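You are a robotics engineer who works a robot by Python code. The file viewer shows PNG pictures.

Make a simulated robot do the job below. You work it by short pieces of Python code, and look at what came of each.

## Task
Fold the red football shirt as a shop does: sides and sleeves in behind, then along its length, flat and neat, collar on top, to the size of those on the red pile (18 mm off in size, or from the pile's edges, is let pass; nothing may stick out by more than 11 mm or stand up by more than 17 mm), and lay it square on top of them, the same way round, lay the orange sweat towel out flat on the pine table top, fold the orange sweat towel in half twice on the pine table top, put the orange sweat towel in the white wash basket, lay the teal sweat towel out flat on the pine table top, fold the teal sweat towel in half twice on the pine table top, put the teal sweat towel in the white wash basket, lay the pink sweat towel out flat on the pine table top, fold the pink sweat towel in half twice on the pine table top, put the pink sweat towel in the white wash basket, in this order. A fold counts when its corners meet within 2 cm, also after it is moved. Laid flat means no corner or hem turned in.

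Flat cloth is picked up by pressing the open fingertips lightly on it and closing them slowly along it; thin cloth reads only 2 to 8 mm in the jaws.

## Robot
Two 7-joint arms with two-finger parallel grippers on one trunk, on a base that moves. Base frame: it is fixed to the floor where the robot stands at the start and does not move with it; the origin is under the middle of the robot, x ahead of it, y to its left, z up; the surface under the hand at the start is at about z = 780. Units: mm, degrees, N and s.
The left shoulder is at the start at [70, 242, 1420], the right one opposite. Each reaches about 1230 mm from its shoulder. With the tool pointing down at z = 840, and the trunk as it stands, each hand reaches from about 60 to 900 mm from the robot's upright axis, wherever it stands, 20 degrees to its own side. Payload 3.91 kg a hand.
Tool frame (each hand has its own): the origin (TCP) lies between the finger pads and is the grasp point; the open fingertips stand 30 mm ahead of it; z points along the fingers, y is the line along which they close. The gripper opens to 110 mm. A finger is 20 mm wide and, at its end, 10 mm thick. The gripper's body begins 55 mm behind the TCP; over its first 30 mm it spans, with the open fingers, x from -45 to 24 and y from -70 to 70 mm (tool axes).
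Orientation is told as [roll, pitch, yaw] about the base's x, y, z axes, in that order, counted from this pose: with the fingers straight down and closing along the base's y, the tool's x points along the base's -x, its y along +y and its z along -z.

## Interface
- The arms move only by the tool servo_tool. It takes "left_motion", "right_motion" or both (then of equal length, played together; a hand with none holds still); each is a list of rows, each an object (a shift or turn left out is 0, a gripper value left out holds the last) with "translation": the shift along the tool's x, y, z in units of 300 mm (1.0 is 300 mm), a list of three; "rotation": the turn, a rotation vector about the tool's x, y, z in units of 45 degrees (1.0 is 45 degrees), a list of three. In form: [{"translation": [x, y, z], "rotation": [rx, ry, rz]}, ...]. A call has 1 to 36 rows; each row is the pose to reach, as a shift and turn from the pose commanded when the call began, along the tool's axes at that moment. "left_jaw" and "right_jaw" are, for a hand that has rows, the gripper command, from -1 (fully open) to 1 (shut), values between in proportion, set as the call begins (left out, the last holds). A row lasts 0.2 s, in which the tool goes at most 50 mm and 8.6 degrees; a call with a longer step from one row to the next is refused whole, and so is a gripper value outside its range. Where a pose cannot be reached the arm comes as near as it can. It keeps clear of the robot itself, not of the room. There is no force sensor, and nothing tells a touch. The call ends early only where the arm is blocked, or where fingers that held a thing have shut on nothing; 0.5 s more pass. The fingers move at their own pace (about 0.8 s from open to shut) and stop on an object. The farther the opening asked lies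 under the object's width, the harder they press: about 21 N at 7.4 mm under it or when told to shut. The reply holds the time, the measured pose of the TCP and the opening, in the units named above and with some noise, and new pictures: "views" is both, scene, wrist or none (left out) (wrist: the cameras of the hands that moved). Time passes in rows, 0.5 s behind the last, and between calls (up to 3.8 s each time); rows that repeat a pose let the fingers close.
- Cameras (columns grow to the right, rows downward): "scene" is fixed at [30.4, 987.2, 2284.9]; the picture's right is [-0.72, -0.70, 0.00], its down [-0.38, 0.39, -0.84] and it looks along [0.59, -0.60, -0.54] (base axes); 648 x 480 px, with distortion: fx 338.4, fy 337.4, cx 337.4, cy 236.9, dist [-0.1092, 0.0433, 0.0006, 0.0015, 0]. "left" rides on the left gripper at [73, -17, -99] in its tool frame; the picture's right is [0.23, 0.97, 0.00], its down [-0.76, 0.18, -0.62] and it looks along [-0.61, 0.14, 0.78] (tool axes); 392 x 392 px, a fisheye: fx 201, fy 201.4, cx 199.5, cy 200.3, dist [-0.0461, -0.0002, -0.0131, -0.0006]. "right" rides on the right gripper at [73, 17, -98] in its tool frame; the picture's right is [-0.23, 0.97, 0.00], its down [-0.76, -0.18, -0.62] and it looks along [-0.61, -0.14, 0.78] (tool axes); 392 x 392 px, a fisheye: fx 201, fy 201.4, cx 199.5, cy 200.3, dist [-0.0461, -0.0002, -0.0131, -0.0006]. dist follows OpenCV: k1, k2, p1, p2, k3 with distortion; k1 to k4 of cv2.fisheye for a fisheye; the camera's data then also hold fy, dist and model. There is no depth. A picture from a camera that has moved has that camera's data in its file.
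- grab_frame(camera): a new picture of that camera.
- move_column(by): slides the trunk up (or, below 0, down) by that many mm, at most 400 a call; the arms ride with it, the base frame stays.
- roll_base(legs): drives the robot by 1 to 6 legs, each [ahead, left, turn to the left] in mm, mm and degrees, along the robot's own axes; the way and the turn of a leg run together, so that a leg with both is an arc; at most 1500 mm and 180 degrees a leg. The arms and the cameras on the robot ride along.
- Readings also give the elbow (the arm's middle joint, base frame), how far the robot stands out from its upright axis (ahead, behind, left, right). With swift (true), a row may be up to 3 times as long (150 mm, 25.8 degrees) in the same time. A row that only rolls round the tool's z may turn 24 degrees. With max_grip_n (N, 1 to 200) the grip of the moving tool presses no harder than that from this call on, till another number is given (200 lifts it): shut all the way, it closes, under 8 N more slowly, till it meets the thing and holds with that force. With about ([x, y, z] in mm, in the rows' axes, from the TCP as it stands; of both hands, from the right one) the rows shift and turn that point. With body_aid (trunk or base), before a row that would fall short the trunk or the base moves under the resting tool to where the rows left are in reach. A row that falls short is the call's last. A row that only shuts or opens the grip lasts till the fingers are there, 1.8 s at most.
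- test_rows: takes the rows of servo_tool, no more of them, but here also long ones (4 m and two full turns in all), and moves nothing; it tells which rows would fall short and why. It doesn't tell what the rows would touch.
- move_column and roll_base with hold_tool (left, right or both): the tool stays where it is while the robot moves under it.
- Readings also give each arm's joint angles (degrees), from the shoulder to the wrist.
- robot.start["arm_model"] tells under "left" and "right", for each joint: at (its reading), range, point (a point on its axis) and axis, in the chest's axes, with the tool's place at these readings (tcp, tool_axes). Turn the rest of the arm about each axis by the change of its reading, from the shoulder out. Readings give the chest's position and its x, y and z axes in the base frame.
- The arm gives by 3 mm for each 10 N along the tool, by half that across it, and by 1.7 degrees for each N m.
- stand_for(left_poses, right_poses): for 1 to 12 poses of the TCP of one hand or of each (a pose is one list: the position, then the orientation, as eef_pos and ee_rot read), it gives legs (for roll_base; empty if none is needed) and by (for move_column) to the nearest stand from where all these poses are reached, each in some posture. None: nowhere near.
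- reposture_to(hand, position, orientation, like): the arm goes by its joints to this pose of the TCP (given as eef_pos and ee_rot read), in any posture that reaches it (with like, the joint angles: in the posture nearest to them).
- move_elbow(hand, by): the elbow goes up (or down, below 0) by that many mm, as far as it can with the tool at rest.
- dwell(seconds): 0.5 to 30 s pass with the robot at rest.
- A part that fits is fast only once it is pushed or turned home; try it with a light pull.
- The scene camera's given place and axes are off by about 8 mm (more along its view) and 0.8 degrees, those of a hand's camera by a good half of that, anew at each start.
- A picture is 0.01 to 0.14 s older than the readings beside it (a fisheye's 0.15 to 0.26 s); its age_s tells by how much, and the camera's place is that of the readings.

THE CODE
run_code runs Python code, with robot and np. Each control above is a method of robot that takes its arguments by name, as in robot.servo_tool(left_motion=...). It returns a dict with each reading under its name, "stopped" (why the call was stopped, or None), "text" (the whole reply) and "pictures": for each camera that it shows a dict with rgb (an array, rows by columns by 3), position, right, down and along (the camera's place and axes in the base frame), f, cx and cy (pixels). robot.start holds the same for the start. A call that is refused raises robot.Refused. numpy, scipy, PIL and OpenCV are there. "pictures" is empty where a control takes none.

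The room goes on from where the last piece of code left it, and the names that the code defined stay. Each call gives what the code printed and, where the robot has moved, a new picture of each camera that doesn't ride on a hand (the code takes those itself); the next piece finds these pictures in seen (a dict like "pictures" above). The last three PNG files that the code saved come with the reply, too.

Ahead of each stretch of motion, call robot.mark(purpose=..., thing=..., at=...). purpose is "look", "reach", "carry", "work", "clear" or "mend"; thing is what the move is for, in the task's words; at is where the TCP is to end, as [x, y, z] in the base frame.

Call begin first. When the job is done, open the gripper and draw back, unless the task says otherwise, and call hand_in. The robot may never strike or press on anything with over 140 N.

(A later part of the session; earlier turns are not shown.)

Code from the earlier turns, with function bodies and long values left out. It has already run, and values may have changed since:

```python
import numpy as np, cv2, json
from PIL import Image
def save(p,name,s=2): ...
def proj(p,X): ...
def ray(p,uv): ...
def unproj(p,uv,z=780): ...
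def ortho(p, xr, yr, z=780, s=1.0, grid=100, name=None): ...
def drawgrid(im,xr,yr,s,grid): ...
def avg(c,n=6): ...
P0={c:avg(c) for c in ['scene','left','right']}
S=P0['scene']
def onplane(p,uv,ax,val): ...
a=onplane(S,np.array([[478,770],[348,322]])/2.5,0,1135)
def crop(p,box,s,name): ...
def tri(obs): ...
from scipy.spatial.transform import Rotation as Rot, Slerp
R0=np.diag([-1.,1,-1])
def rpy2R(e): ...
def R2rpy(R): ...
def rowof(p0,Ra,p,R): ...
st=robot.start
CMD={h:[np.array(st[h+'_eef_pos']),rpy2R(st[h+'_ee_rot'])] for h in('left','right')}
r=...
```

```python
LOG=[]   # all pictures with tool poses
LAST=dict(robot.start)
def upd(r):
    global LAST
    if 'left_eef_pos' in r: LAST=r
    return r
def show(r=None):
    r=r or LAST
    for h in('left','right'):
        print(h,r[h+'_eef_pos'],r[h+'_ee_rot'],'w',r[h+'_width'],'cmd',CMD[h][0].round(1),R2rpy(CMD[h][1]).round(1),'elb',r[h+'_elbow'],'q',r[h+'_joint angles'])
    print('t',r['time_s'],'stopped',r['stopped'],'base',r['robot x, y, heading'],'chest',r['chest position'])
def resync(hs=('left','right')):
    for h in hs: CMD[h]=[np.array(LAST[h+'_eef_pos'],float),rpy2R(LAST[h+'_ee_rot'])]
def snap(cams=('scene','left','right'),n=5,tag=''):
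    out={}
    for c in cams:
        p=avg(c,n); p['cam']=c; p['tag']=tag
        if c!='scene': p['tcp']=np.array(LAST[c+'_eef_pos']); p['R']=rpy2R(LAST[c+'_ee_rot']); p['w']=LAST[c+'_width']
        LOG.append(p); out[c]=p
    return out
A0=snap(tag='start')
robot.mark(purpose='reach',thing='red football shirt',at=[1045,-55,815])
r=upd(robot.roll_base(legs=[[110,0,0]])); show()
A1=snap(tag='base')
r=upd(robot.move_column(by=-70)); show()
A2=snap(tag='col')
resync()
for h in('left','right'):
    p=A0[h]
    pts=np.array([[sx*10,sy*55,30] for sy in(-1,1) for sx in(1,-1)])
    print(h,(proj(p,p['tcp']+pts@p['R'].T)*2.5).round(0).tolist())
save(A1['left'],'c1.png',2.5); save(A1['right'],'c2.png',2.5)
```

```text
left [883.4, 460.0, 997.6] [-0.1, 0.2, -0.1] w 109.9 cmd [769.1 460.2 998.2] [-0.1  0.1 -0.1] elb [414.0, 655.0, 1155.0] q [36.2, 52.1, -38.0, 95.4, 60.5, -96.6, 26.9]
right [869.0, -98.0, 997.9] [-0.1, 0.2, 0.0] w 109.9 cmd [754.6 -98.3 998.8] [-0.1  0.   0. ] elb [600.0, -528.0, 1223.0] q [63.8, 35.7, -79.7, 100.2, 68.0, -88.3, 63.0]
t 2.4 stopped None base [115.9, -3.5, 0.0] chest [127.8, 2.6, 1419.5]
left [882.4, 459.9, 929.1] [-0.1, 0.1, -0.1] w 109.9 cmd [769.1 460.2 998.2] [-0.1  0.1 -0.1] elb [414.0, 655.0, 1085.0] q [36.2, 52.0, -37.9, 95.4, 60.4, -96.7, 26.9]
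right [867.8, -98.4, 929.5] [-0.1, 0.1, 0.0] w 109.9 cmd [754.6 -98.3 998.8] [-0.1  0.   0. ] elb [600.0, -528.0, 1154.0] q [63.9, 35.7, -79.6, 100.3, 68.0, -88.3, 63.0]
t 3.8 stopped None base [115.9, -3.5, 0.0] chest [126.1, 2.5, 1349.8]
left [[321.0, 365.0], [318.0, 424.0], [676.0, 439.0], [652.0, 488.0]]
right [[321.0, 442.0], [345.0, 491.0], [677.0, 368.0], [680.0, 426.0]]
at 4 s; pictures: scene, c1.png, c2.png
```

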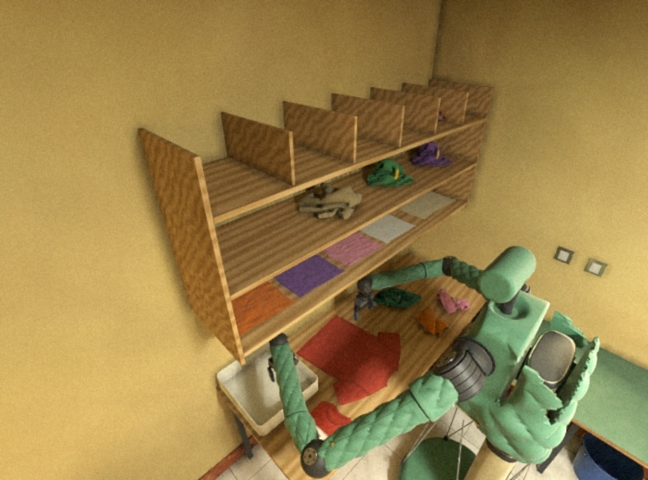

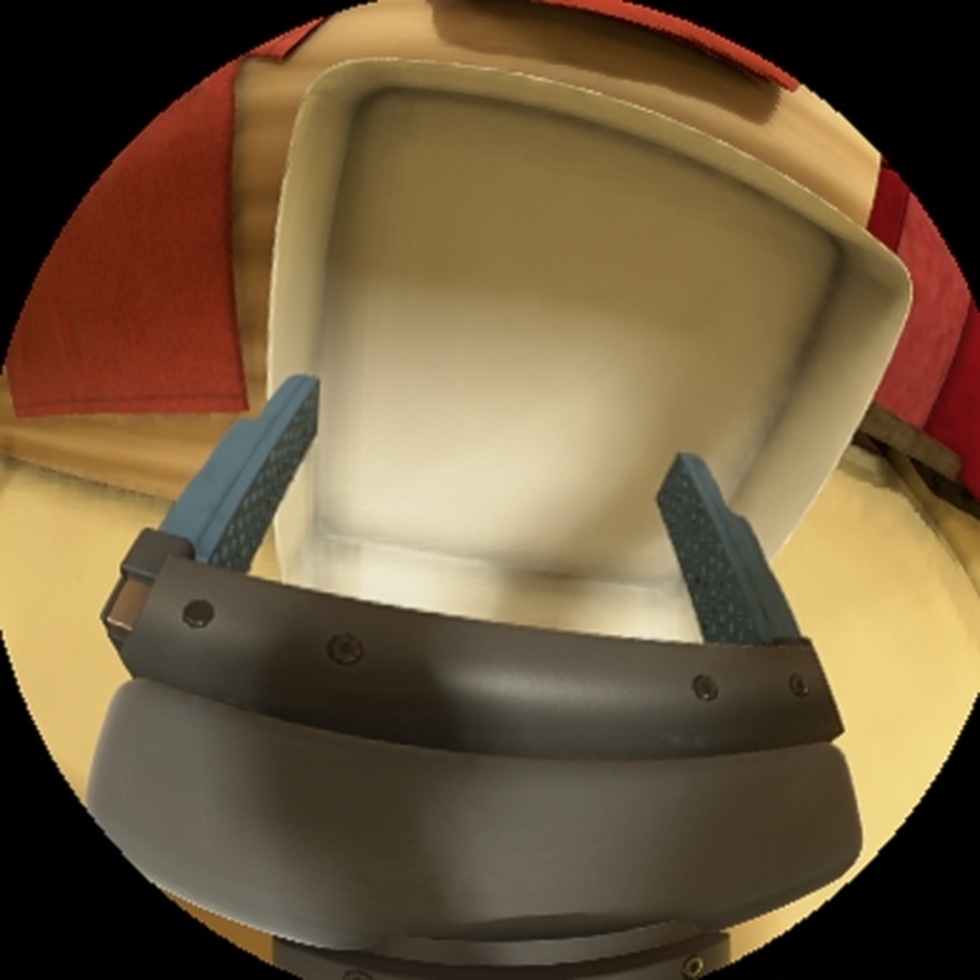

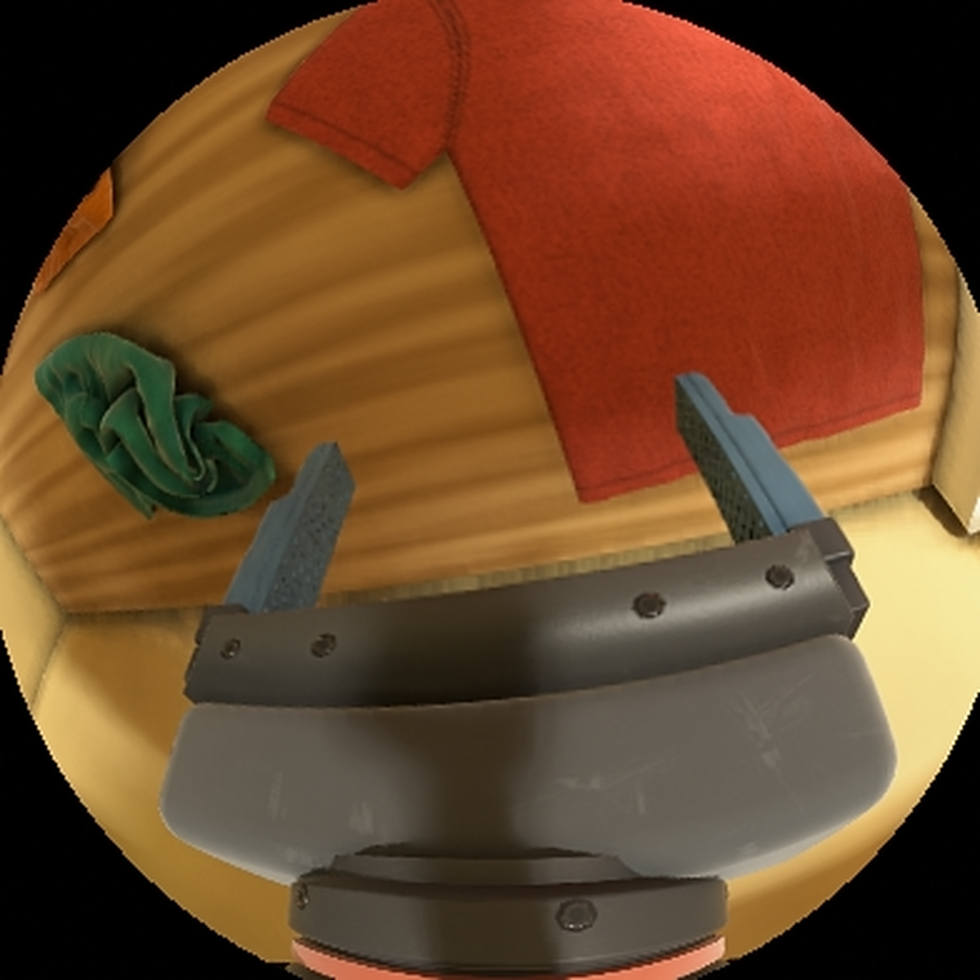

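```python
from scipy.interpolate import PchipInterpolator, CubicSpline
def jaw(w): return float(np.clip(1-w/55.,-1,1))
def toR(o): 
    o=np.asarray(o,float); return o if o.shape==(3,3) else rpy2R(o)
def path(h,wps):
    """function s in [0,len(wps)] -> pose; smooth through the waypoints"""
    ps=np.array([CMD[h][0]]+[np.array(w[0],float) for w in wps]); Rs=[CMD[h][1]]
    for w in wps: Rs.append(Rs[-1] if len(w)<2 or w[1] is None else toR(w[1]))
    k=np.arange(len(ps)); f=PchipInterpolator(k,ps,axis=0); sl=Slerp(k,Rot.from_matrix(np.array(Rs)))
    return lambda s:(f(np.clip(s,0,k[-1])),sl(np.clip(s,0,k[-1])).as_matrix())
def plan(L=None,R=None,v=40,w=8,hold=0,ease=True):
    hs={h:x for h,x in(('left',L),('right',R)) if x is not None}
    n=max(len(x) for x in hs.values()); fs={h:path(h,x) for h,x in hs.items()}
    s=np.linspace(0,1,60*n+1); cost=np.full(len(s)-1,1e-6)
    for h,f in fs.items():
        p,Rm=f(s*len(hs[h])); r=Rot.from_matrix(Rm)
        cost=np.maximum(cost,np.maximum(np.linalg.norm(np.diff(p,axis=0),axis=1)/v,np.degrees((r[:-1].inv()*r[1:]).magnitude())/w))
    c=np.r_[0,np.cumsum(cost)]; N=max(1,int(np.ceil(c[-1]-1e-3)))
    if ease and N>=3:
        st=np.r_[.5,np.ones(N-1),.5]
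    else: st=np.ones(N)
    t=np.cumsum(st)/st.sum()*c[-1]; ss=np.r_[np.interp(t,c,s),np.ones(hold)]
    return {h:list(zip(*f(ss*len(hs[h])))) for h,f in fs.items()}
def play(poses,lw=None,rw=None,**kw):
    n=len(next(iter(poses.values()))); r=None
    for i in range(0,n,36):
        a=dict(kw)
        for h,ps in poses.items():
            a[h+'_motion']=[rowof(*CMD[h],p,Rm) for p,Rm in ps[i:i+36]]
            wv=lw if h=='left' else rw
            if wv is not None and i==0: a[h+'_jaw']=jaw(wv)
        r=upd(robot.servo_tool(**a))
        if r['stopped']:
            print('STOPPED',r['stopped']); resync(list(poses)); return r
        for h,ps in poses.items(): CMD[h]=[np.array(ps[min(i+36,n)-1][0]),np.array(ps[min(i+36,n)-1][1])]
    return r
def test(poses):
    n=len(next(iter(poses.values()))); idx=np.unique(np.linspace(0,n-1,min(n,36)).round().astype(int))
    return robot.test_rows(**{h+'_motion':[rowof(*CMD[h],*ps[i]) for i in idx] for h,ps in poses.items()})['text']
def go(L=None,R=None,lw=None,rw=None,v=40,w=8,hold=0,check=True,**kw):
    ps=plan(L,R,v,w,hold)
    if check:
        t=test(ps)
        if 'every row is in reach' not in t: raise RuntimeError(t)
    return play(ps,lw,rw,**kw)
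robot.mark(purpose='reach',thing='red football shirt',at=[1045,-55,815])
r=go(L=[([1030,-45,880],[0,0,7])],R=[([690,-190,880],[0,0,7])],lw=32,rw=36); show()
A3=snap(tag='above1')
save(A3['left'],'c1.png',2.5); save(A3['right'],'c2.png',2.5); ortho(A3['scene'],(400,1200),(-400,800),780,1.2,name='o1.png');
```

```text
left [1028.7, -46.8, 881.0] [-0.1, 0.2, 6.9] w 32.1 cmd [1030.  -45.  880.] [0. 0. 7.] elb [629.0, 269.0, 1043.0] q [53.0, 5.9, -52.1, 63.6, 42.3, -97.0, 48.5]
right [689.2, -191.8, 880.4] [0.2, 0.1, 6.7] w 36.2 cmd [ 690. -190.  880.] [0. 0. 7.] elb [486.0, -645.0, 1150.0] q [55.9, 51.9, -83.8, 122.3, 60.8, -83.5, 64.2]
t 7.8 stopped None base [115.8, -3.5, 0.0] chest [126.5, -3.8, 1349.2]
at 8 s; pictures: scene, c1.png, c2.png, o1.png
```

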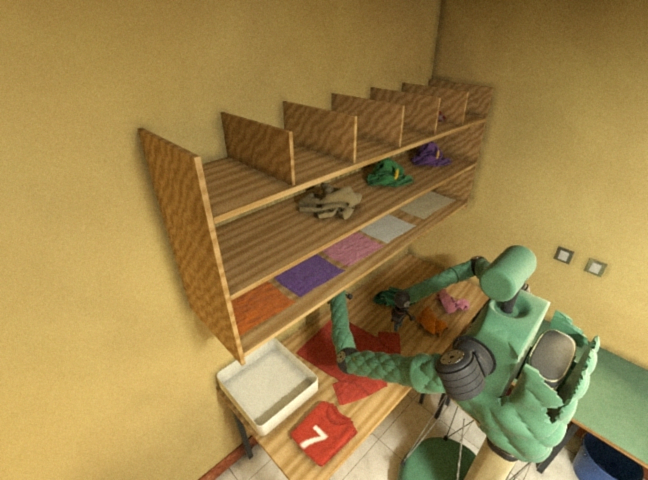

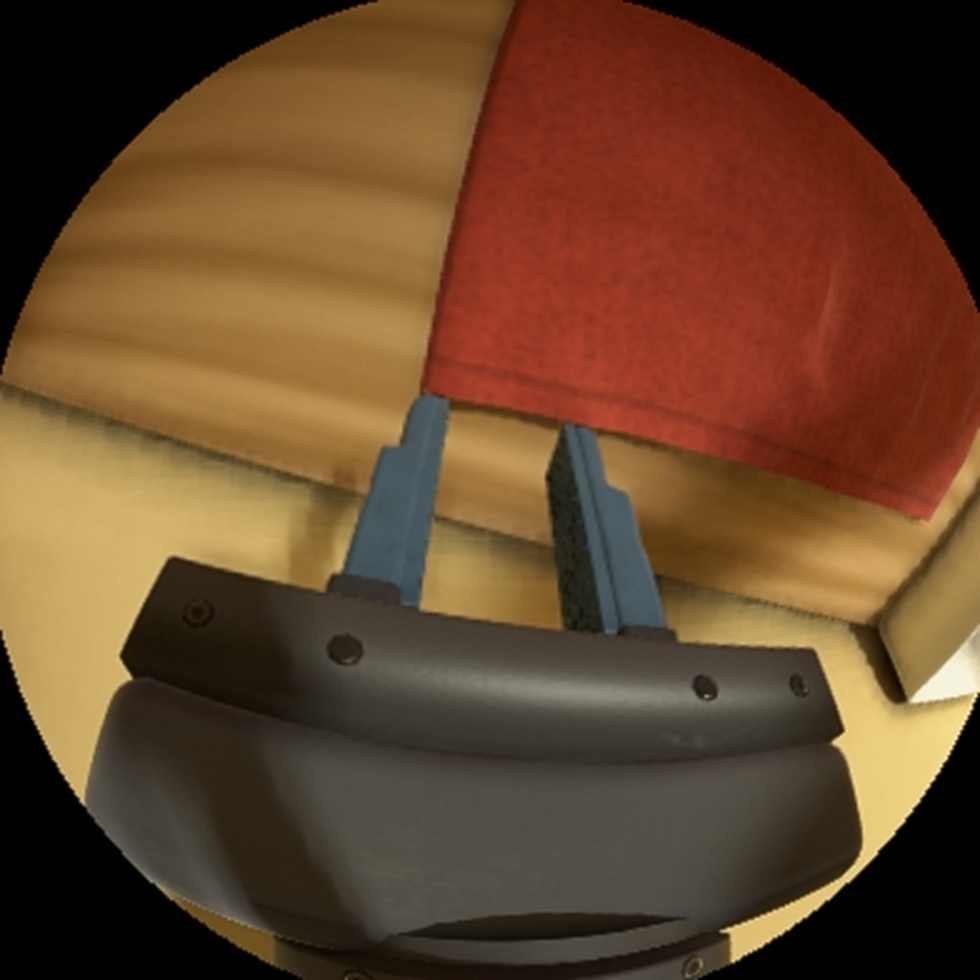

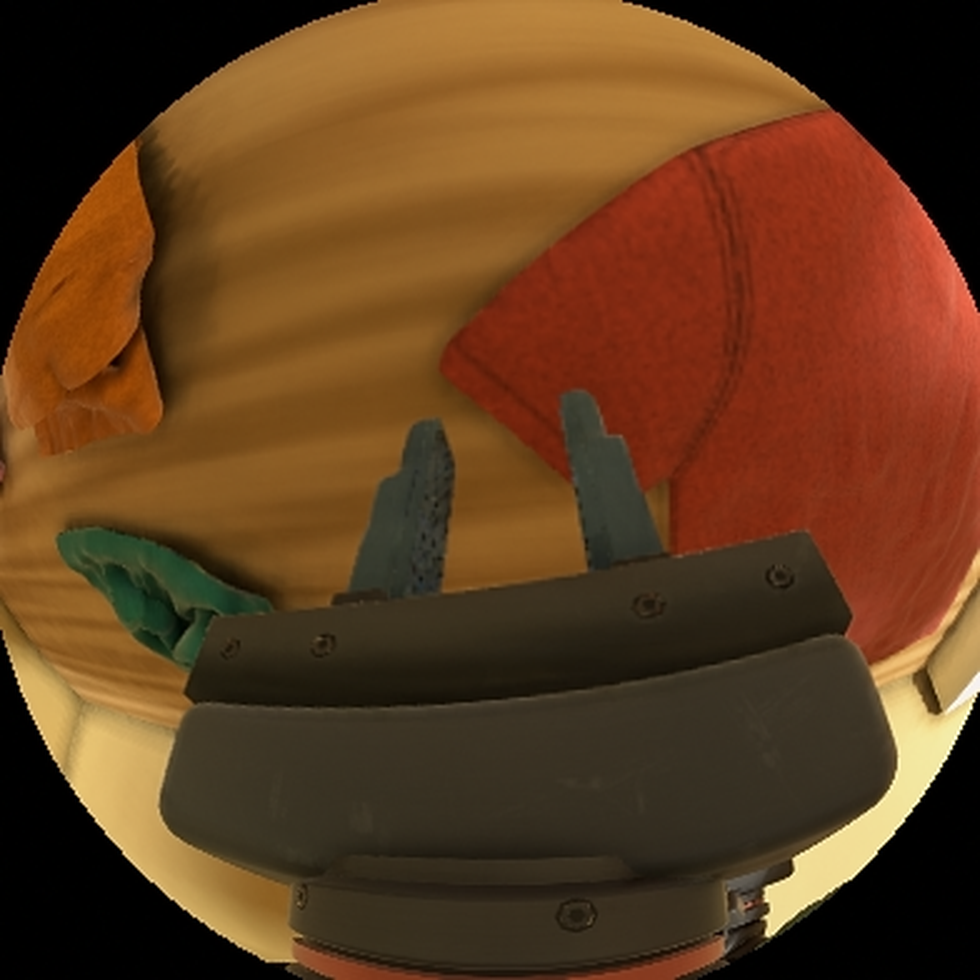

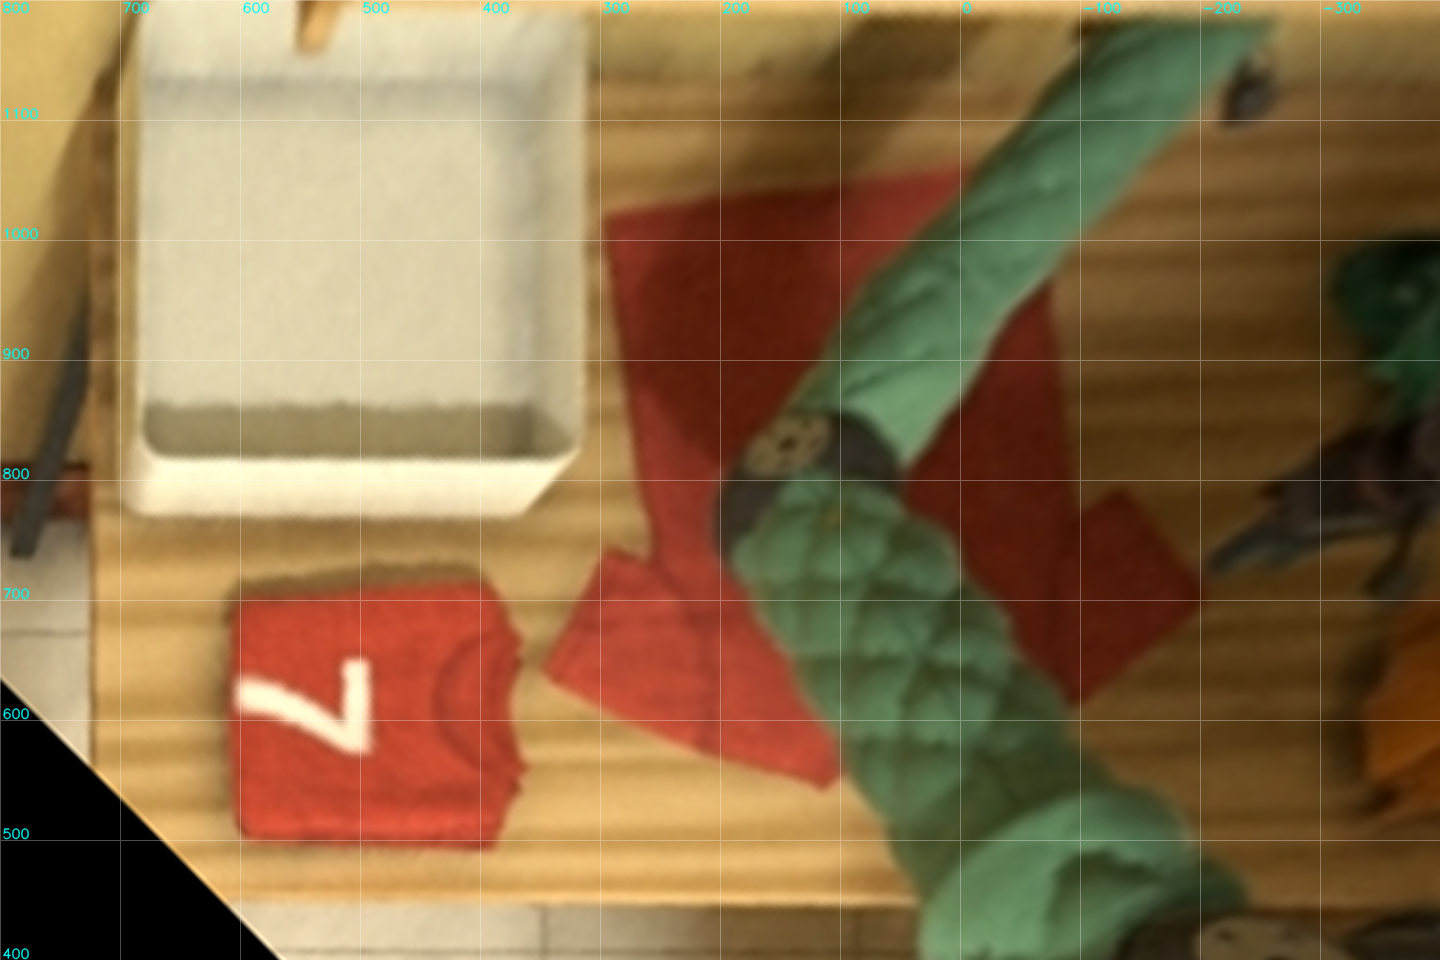

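```python
from scipy.optimize import least_squares
from scipy.ndimage import map_coordinates, gaussian_filter
CAL={c:np.zeros(6) for c in('scene','left','right')}
def cal(p,c=None):
    c=CAL[p['cam']] if c is None else c
    M=np.array([p['right'],p['down'],p['along']]).T
    q=dict(p); q['position']=np.array(p['position'])+M@c[:3]
    M2=M@Rot.from_rotvec(c[3:],degrees=True).as_matrix(); q['right'],q['down'],q['along']=M2.T
    return q
V0=np.array([[1063,-77],[770,-108],[786,-143],[696,-216],[605,-98],[556,-12],[542,105],[570,208],[630,337],[735,286],[728,245],[1015,282]],float)
EDG=[(0,1),(1,2),(2,3),(3,4),(4,5),(6,7),(7,8),(8,9),(9,10),(10,11),(11,0)]
def edges(p,V,z,rng=14,step=8):
    q=cal(p); im=gaussian_filter(p['rgb'].astype(float),(.5,.5,0)); out=[]
    for e,(i,j) in enumerate(EDG):
        a,b=V[i],V[j]; L=np.linalg.norm(b-a); t=(b-a)/L; n=np.array([-t[1],t[0]])
        for s in np.arange(12,L-11,step):
            d=np.linspace(-rng,rng,57); pts=a+t*s+d[:,None]*n; uv=proj(q,np.c_[pts,np.full(len(d),z)])
            if uv.min()<2 or uv[:,0].max()>im.shape[1]-3 or uv[:,1].max()>im.shape[0]-3: continue
            c=np.stack([map_coordinates(im[...,k],[uv[:,1],uv[:,0]],order=1) for k in range(3)],-1)
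            g=c[:,1]/(c[:,0]+1); br=c[:,2]/(c[:,0]+1)
            if c[:,0].min()<50 or g.max()>.86 or br.max()>.55: continue
            lo,hi=sorted([g[:6].mean(),g[-6:].mean()])
            if lo>.42 or hi<.55: continue
            m=(lo+hi)/2; k=np.where(np.diff(np.sign(g-m))!=0)[0]
            if len(k)!=1: continue
            k=k[0]; f=(m-g[k])/(g[k+1]-g[k]); out.append((e,*(uv[k]*(1-f)+uv[k+1]*f)))
    return np.array(out).reshape(-1,3)
pics=LOG[:12]
tips={'left':[(A0['left'],[10,-55,30],[318,377]),(A0['left'],[-10,-55,30],[318,430]),(A0['left'],[10,55,30],[683,455]),(A0['left'],[-10,55,30],[657,495]),(A3['left'],[10,-16,30],[449,401]),(A3['left'],[10,16,30],[563,425]),(A3['left'],[-10,16,30],[546,476])],
'right':[(A0['right'],[10,-55,30],[333,442]),(A0['right'],[-10,-55,30],[355,484]),(A0['right'],[10,55,30],[675,378]),(A0['right'],[-10,55,30],[677,428]),(A3['right'],[10,-18,30],[440,419]),(A3['right'],[-10,-18,30],[454,462]),(A3['right'],[10,18,30],[560,394])]}
V=V0.copy(); zs=783
cams=['scene','left','right']
for it in range(3):
    E=[edges(p,V,zs,rng=[18,12,10][it]) for p in pics]
    def res(x):
        Vv=x[:24].reshape(12,2); z=x[24]; cs=dict(zip(cams,x[25:43].reshape(3,6))); out=[]
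        for p,e in zip(pics,E):
            if not len(e): continue
            X=unproj(cal(p,cs[p['cam']]),e[:,1:],z)[:,:2]; ij=np.array(EDG)[e[:,0].astype(int)]
            t=Vv[ij[:,1]]-Vv[ij[:,0]]; t/=np.linalg.norm(t,axis=1)[:,None]; d=X-Vv[ij[:,0]]
            dist=np.linalg.norm(np.c_[X,np.full(len(X),z)]-p['position'],axis=1)
            out.append((d[:,0]*t[:,1]-d[:,1]*t[:,0])/(1+dist/p['f']*.6))
        for h in tips:
            for p,X,uv in tips[h]:
                X=np.array(X,float); X[0]*=x[43]/10; X[2]+=x[44]
                out.append((proj(cal(p,cs[h]),p['tcp']+p['R']@X)-(np.array(uv)/2.5-.3))/1.0)
        out.append(cs['scene']/[8,8,12,.8,.8,.8]); out.append(cs['left']/[3,3,4,.45,.45,.45]); out.append(cs['right']/[3,3,4,.45,.45,.45])
        out.append((Vv-V0).ravel()/30); out.append([(x[43]-9)/1.5,x[44]/1.])
        return np.concatenate(out)
    s=least_squares(res,np.r_[V.ravel(),zs,np.concatenate([CAL[c] for c in cams]),9,0],loss='soft_l1')
    V=s.x[:24].reshape(12,2); zs=s.x[24]; CAL=dict(zip(cams,s.x[25:43].reshape(3,6)))
    print([len(e) for e in E],np.sqrt(np.mean(s.fun**2)),zs,s.x[43:])
print(V.round(1)); print({c:CAL[c].round(2) for c in cams})
def mosaic(ims,name,ax=1): Image.fromarray(np.concatenate(ims,ax)).save(name)
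def drawpts(im,pts,xr,yr,s,col=(0,255,0),closed=True,line=True):
    q=np.array([[(yr[1]-y)*s,(xr[1]-x)*s] for x,y in np.array(pts)[:,:2]])
    if line: cv2.polylines(im,[(q*16).round().astype(np.int32)],closed,col,1,cv2.LINE_AA,4)
    else:
        for a in q: cv2.circle(im,tuple(int(round(t)) for t in a),4,col,1,cv2.LINE_AA)
    return im
xr,yr=(480,1120),(-260,380)
mosaic([np.concatenate([drawpts(ortho(cal(p),xr,yr,zs,.9),V,xr,yr,.9) for p in row],1) for row in([A0['left'],A0['right'],A2['scene']],[A3['left'],A3['right'],A1['right']])],'o1.png',0)
```

```text
[119, 42, 86, 129, 76, 111, 129, 24, 52, 126, 63, 30] 0.3757722541924794 777.6165283410722 [8.78534939 0.16343051]
[140, 44, 93, 183, 81, 116, 171, 21, 67, 149, 61, 37] 0.3371078986334717 778.2560682688382 [8.77915527 0.12298639]
[119, 44, 93, 173, 78, 115, 142, 24, 69, 126, 56, 40] 0.33160575097771977 777.8328179186614 [8.77129659 0.09173594]
[[1060.7  -73.2]
 [ 766.8 -111.9]
 [ 786.8 -147.1]
 [ 691.7 -226. ]
 [ 608.  -121.5]
 [ 550.4  -15. ]
 [ 535.3  106.7]
 [ 565.3  220.7]
 [ 625.3  340.7]
 [ 734.7  283.2]
 [ 720.8  246.8]
 [1010.7  289.9]]
{'scene': array([ 5.43,  0.99, -9.35,  0.1 ,  0.19, -0.34]), 'left': array([-0.12, -2.94,  2.84,  0.26, -0.18, -0.15]), 'right': array([-1.11,  1.54, -6.1 ,  0.25,  0.06, -0.82])}
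at 8 s; pictures: o1.png
```

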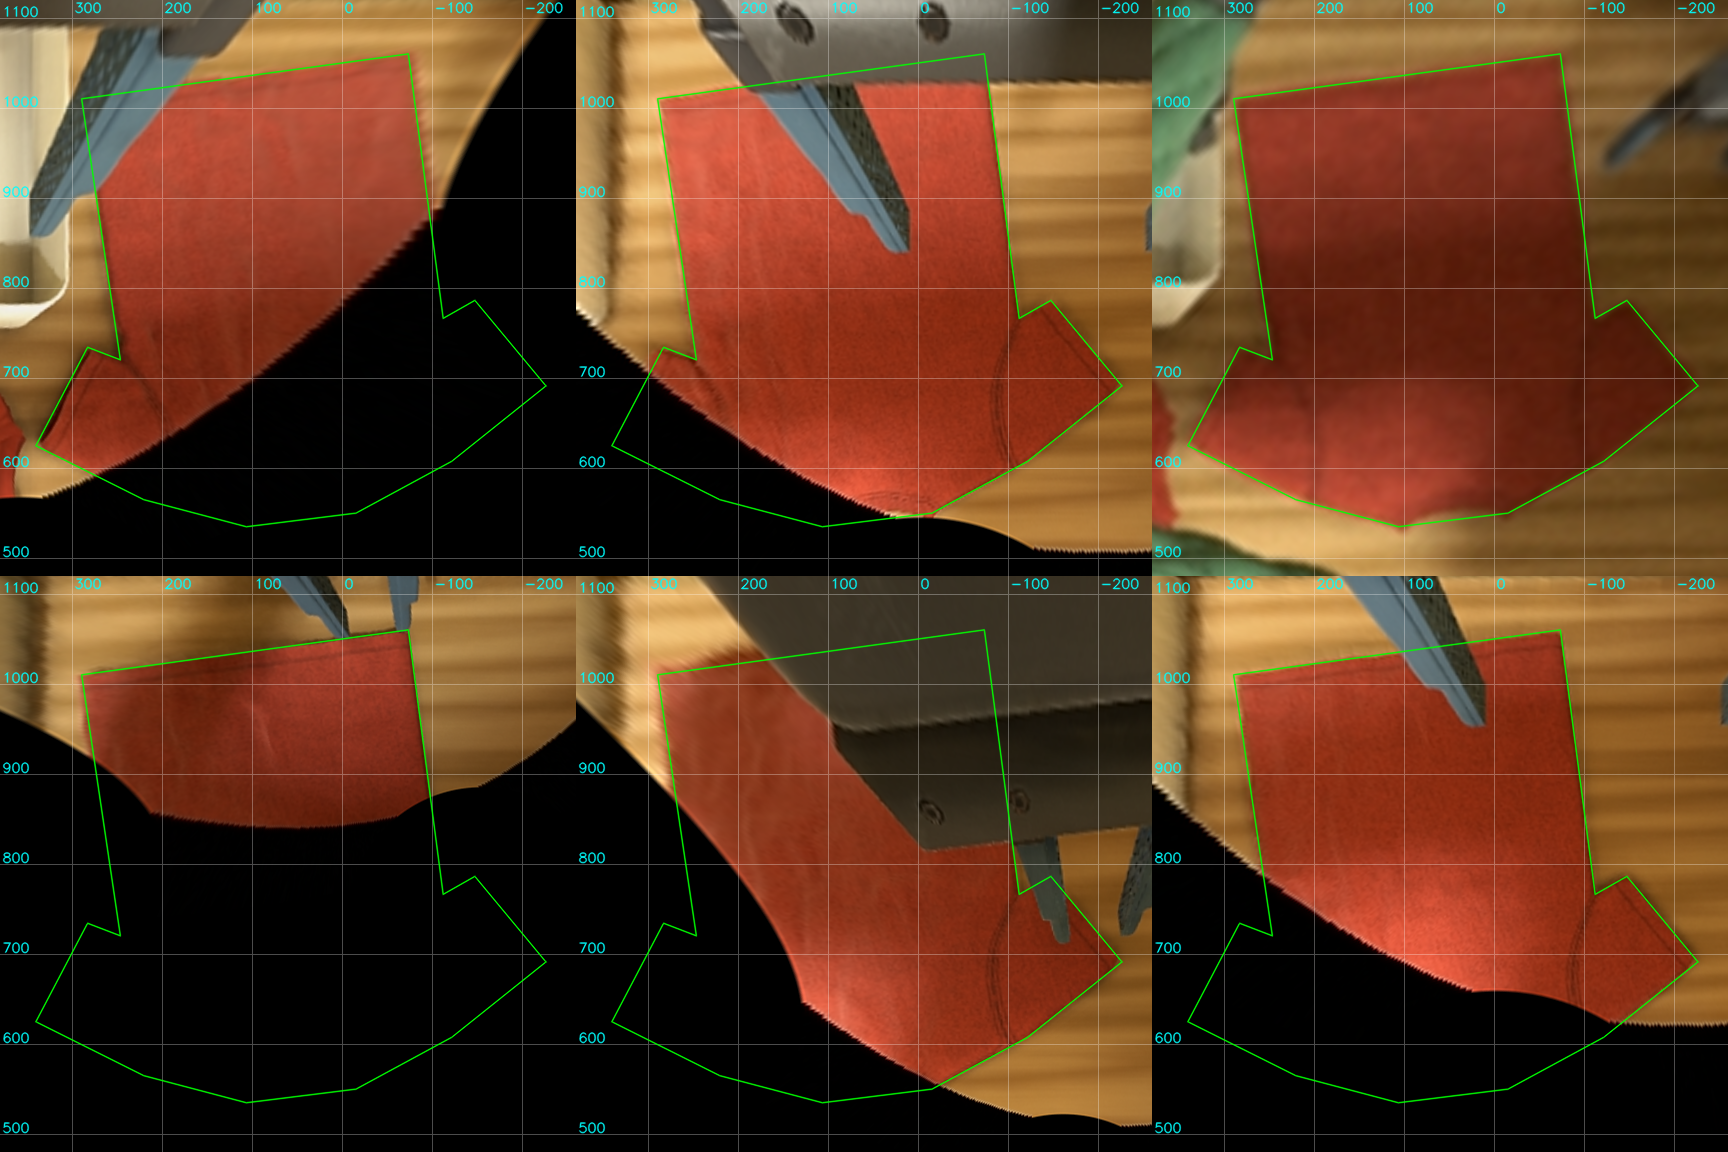

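```python
Sx=avg('scene',30); Sx['cam']='scene'
crop(Sx,(280,390,370,480),12,'c1.png')
xr,yr=(460,740),(330,650)
mosaic([np.concatenate([ortho(cal(p),xr,yr,z,1.7,grid=50) for z in(795,805,815)],1) for p in(Sx,A0['left'])],'o1.png',0)
```

```text
at 8 s; pictures: c1.png, o1.png
```

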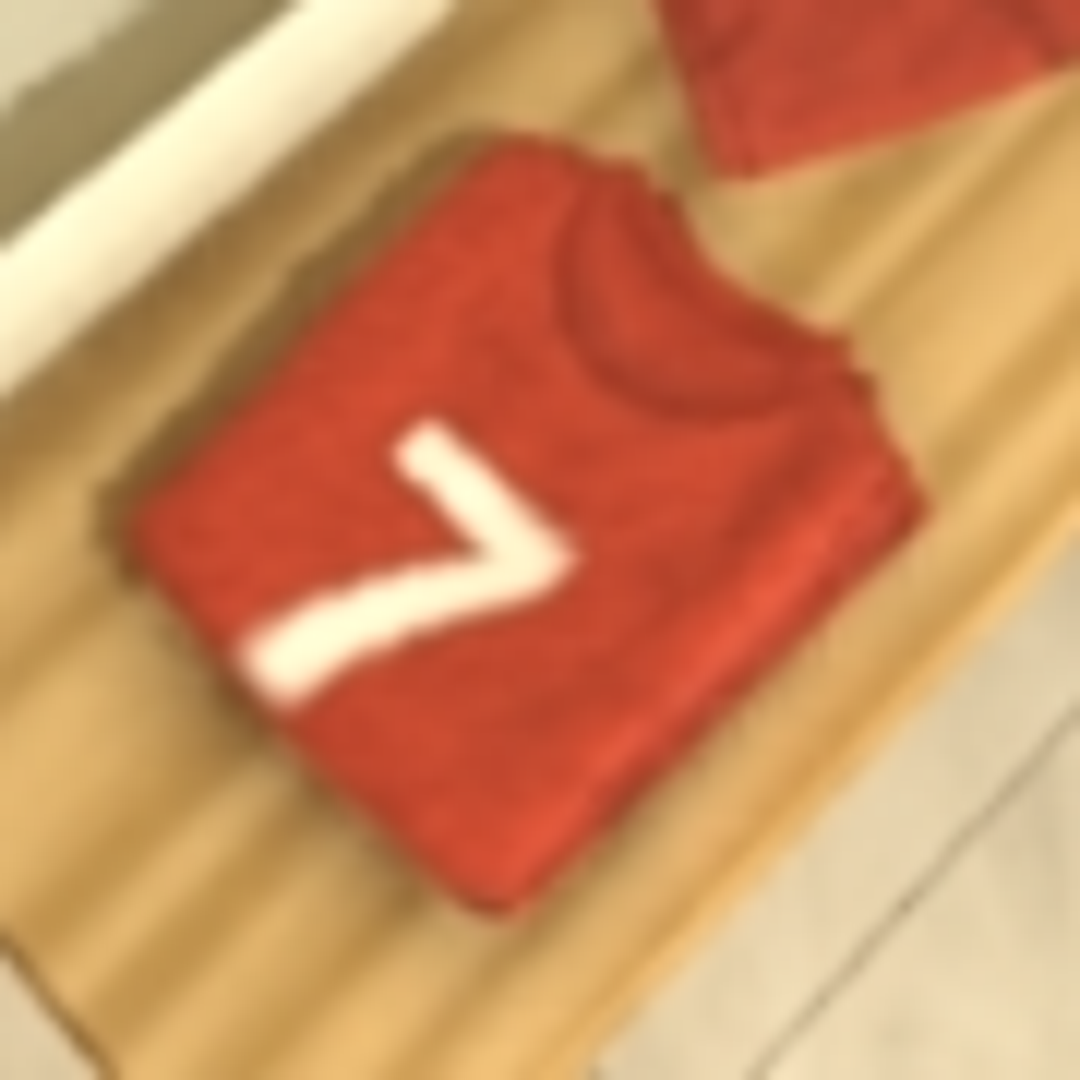

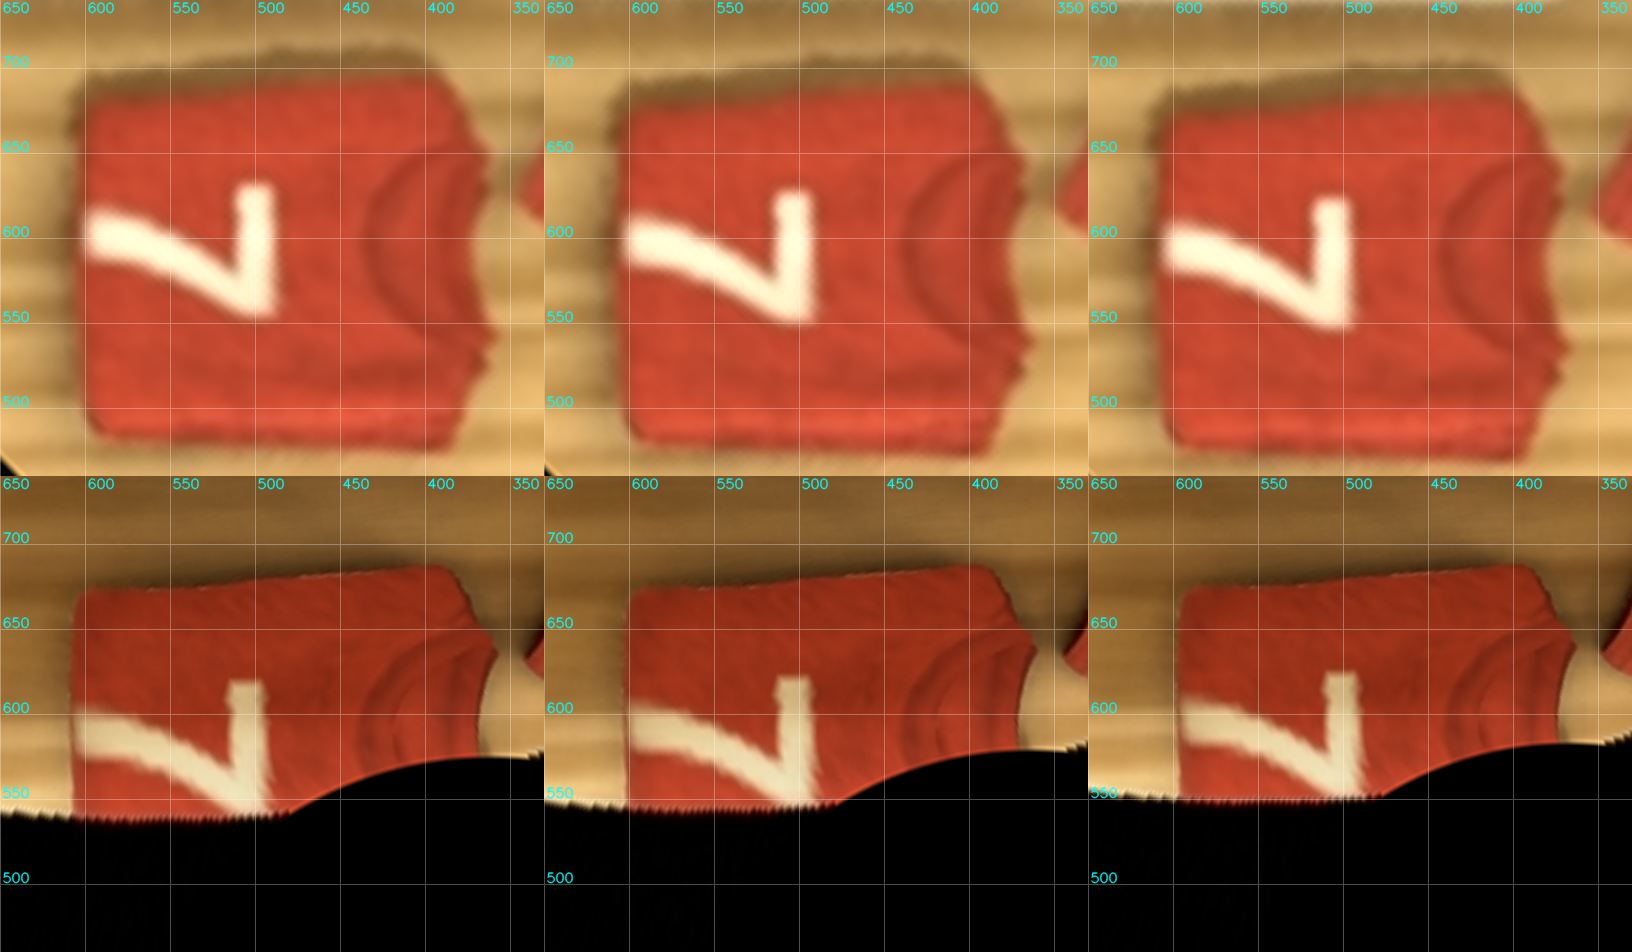

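```python
O=np.array([543.5,42.]); ang=7.7; U=np.array([np.cos(np.radians(ang)),np.sin(np.radians(ang))]); Vv=np.array([-U[1],U[0]])
def sh(u,v,z): return np.r_[O+u*U+v*Vv,z]
def uvof(X): d=np.asarray(X)[...,:2]-O; return np.stack([d@U,d@Vv],-1)
print(uvof(V).round(0).tolist())
def tip(p,o):
    R=toR(o); return (np.array(p,float)-30*R[:,2],R)
def tips_now():
    return {h:(np.array(LAST[h+'_eef_pos'])+30*rpy2R(LAST[h+'_ee_rot'])[:,2]).round(1) for h in('left','right')}
def errs(): 
    print('  '.join(f"{h[0]} cmdtip {(CMD[h][0]+30*CMD[h][1][:,2]).round(1)} err {(np.array(LAST[h+'_eef_pos'])-CMD[h][0]).round(1)} w {LAST[h+'_width']}" for h in('left','right')),LAST['stopped'])
# take out the standing offset between the tracked command and the readings
resync()
o=[0,0,ang]
go(L=[tip(sh(482,-162,805),o),tip(sh(482,-162,784),o)],R=[tip(sh(114,-256,805),o),tip(sh(114,-256,784),o)],v=25); errs()
for z in(781,778.5):
    go(L=[tip(sh(482,-162,z),o)],R=[tip(sh(114,-256,z),o)],check=False); errs()
B=snap(('left','right'),tag='touch1')
mosaic([cv2.resize(B[h]['rgb'][80:280,100:300],None,fx=4,fy=4,interpolation=cv2.INTER_CUBIC) for h in B],'c1.png')
```

```text
[[497.0, -183.0], [201.0, -182.0], [216.0, -220.0], [111.0, -285.0], [42.0, -171.0], [-1.0, -57.0], [1.0, 65.0], [46.0, 174.0], [121.0, 285.0], [222.0, 213.0], [203.0, 179.0], [496.0, 183.0]]
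l cmdtip [1042.9  -54.   784. ] err [0.1 0.4 0. ] w 32.1  r cmdtip [ 690.8 -196.4  784. ] err [-0.1  0.8 -0.2] w 35.9 None
l cmdtip [1042.9  -54.   781. ] err [0.3 0.2 1.7] w 32.4  r cmdtip [ 690.8 -196.4  781. ] err [0.  0.7 1.5] w 35.9 None
l cmdtip [1042.9  -54.   778.5] err [0.3 0.3 3.8] w 32.4  r cmdtip [ 690.8 -196.4  778.5] err [0.1 0.7 3.8] w 35.9 None
at 10 s; pictures: scene, c1.png
```

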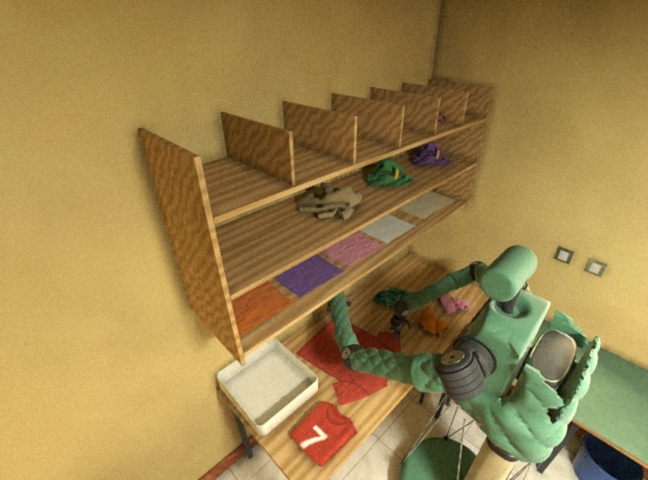

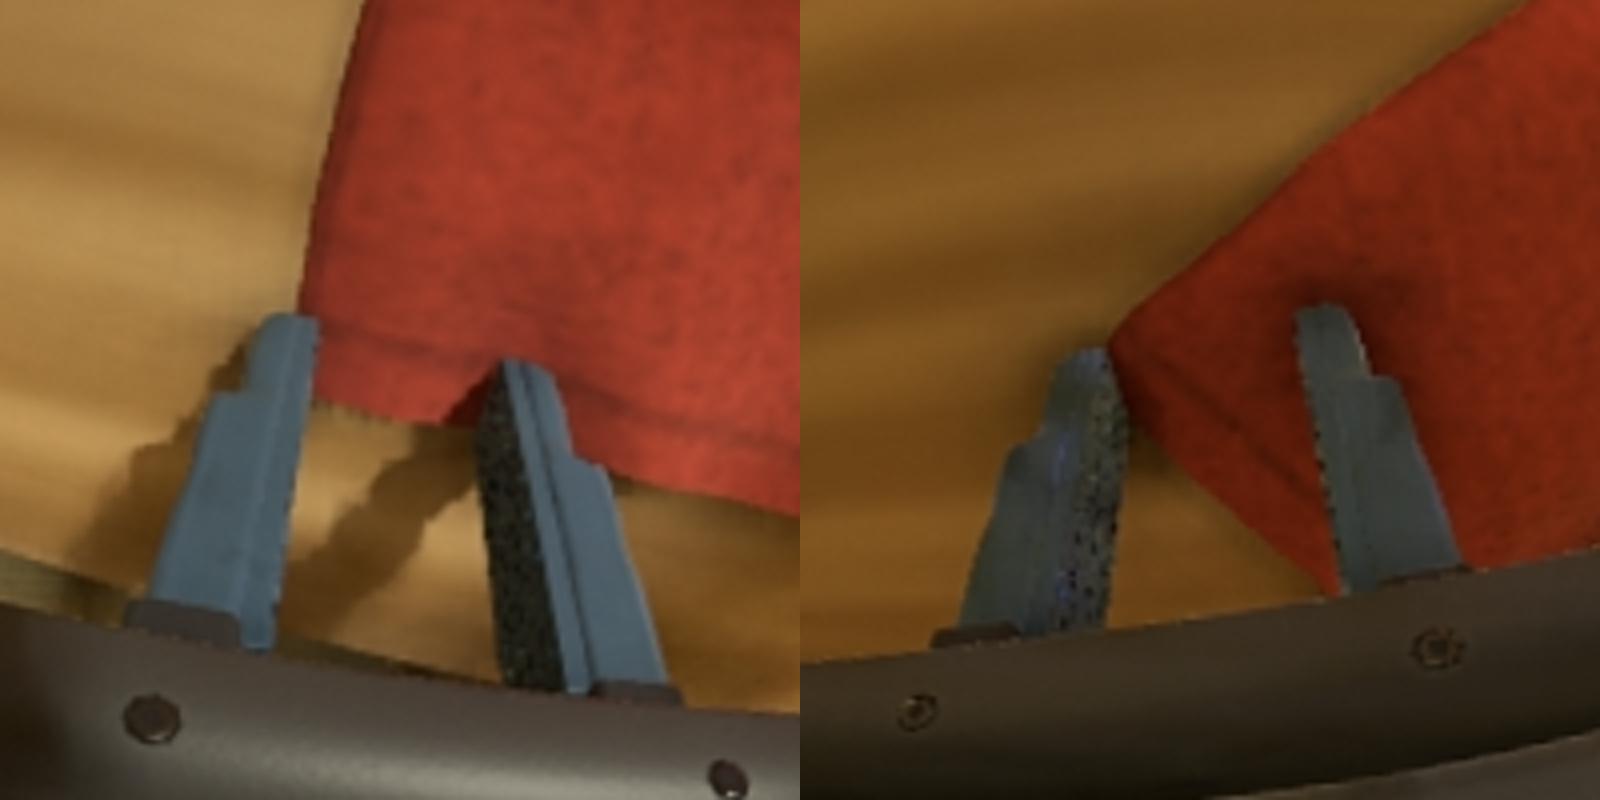

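```python
robot.mark(purpose='work',thing='red football shirt',at=sh(482,-146,810).tolist())
for wl,wr in((22,25),(13,14),(0,0)):
    ps=plan(L=[tip(sh(482,-146-wl/2,780.3),o)],R=[tip(sh(114,-238-wr/2,780.3),o)],hold=0 if wl else 2)
    play(ps,lw=wl,rw=wr); errs()
B=snap(('left','right'),tag='pinch1')
def zoom(B,name='c1.png'): mosaic([cv2.resize(B[h]['rgb'][80:280,100:300],None,fx=4,fy=4,interpolation=cv2.INTER_CUBIC) for h in B if h!='scene'],name)
def full(B,name='c2.png'): mosaic([cv2.resize(B[h]['rgb'],None,fx=2.2,fy=2.2,interpolation=cv2.INTER_CUBIC) for h in B if h!='scene'],name)
zoom(B); full(B)
```

```text
l cmdtip [1042.2  -49.   780.3] err [ 0.7 -0.3  2.1] w 19.7  r cmdtip [ 690.  -191.   780.3] err [0.5 0.6 2.1] w 24.0 None
l cmdtip [1041.6  -44.5  780.3] err [0.9 0.3 2.1] w 13.5  r cmdtip [ 689.3 -185.5  780.3] err [0.5 0.8 2.2] w 14.6 None
l cmdtip [1040.7  -38.1  780.3] err [ 0.6 -0.6  2.2] w 4.3  r cmdtip [ 688.4 -178.6  780.3] err [ 1.2 -0.1  2.2] w 5.9 None
at 13 s; pictures: scene, c1.png, c2.png
```

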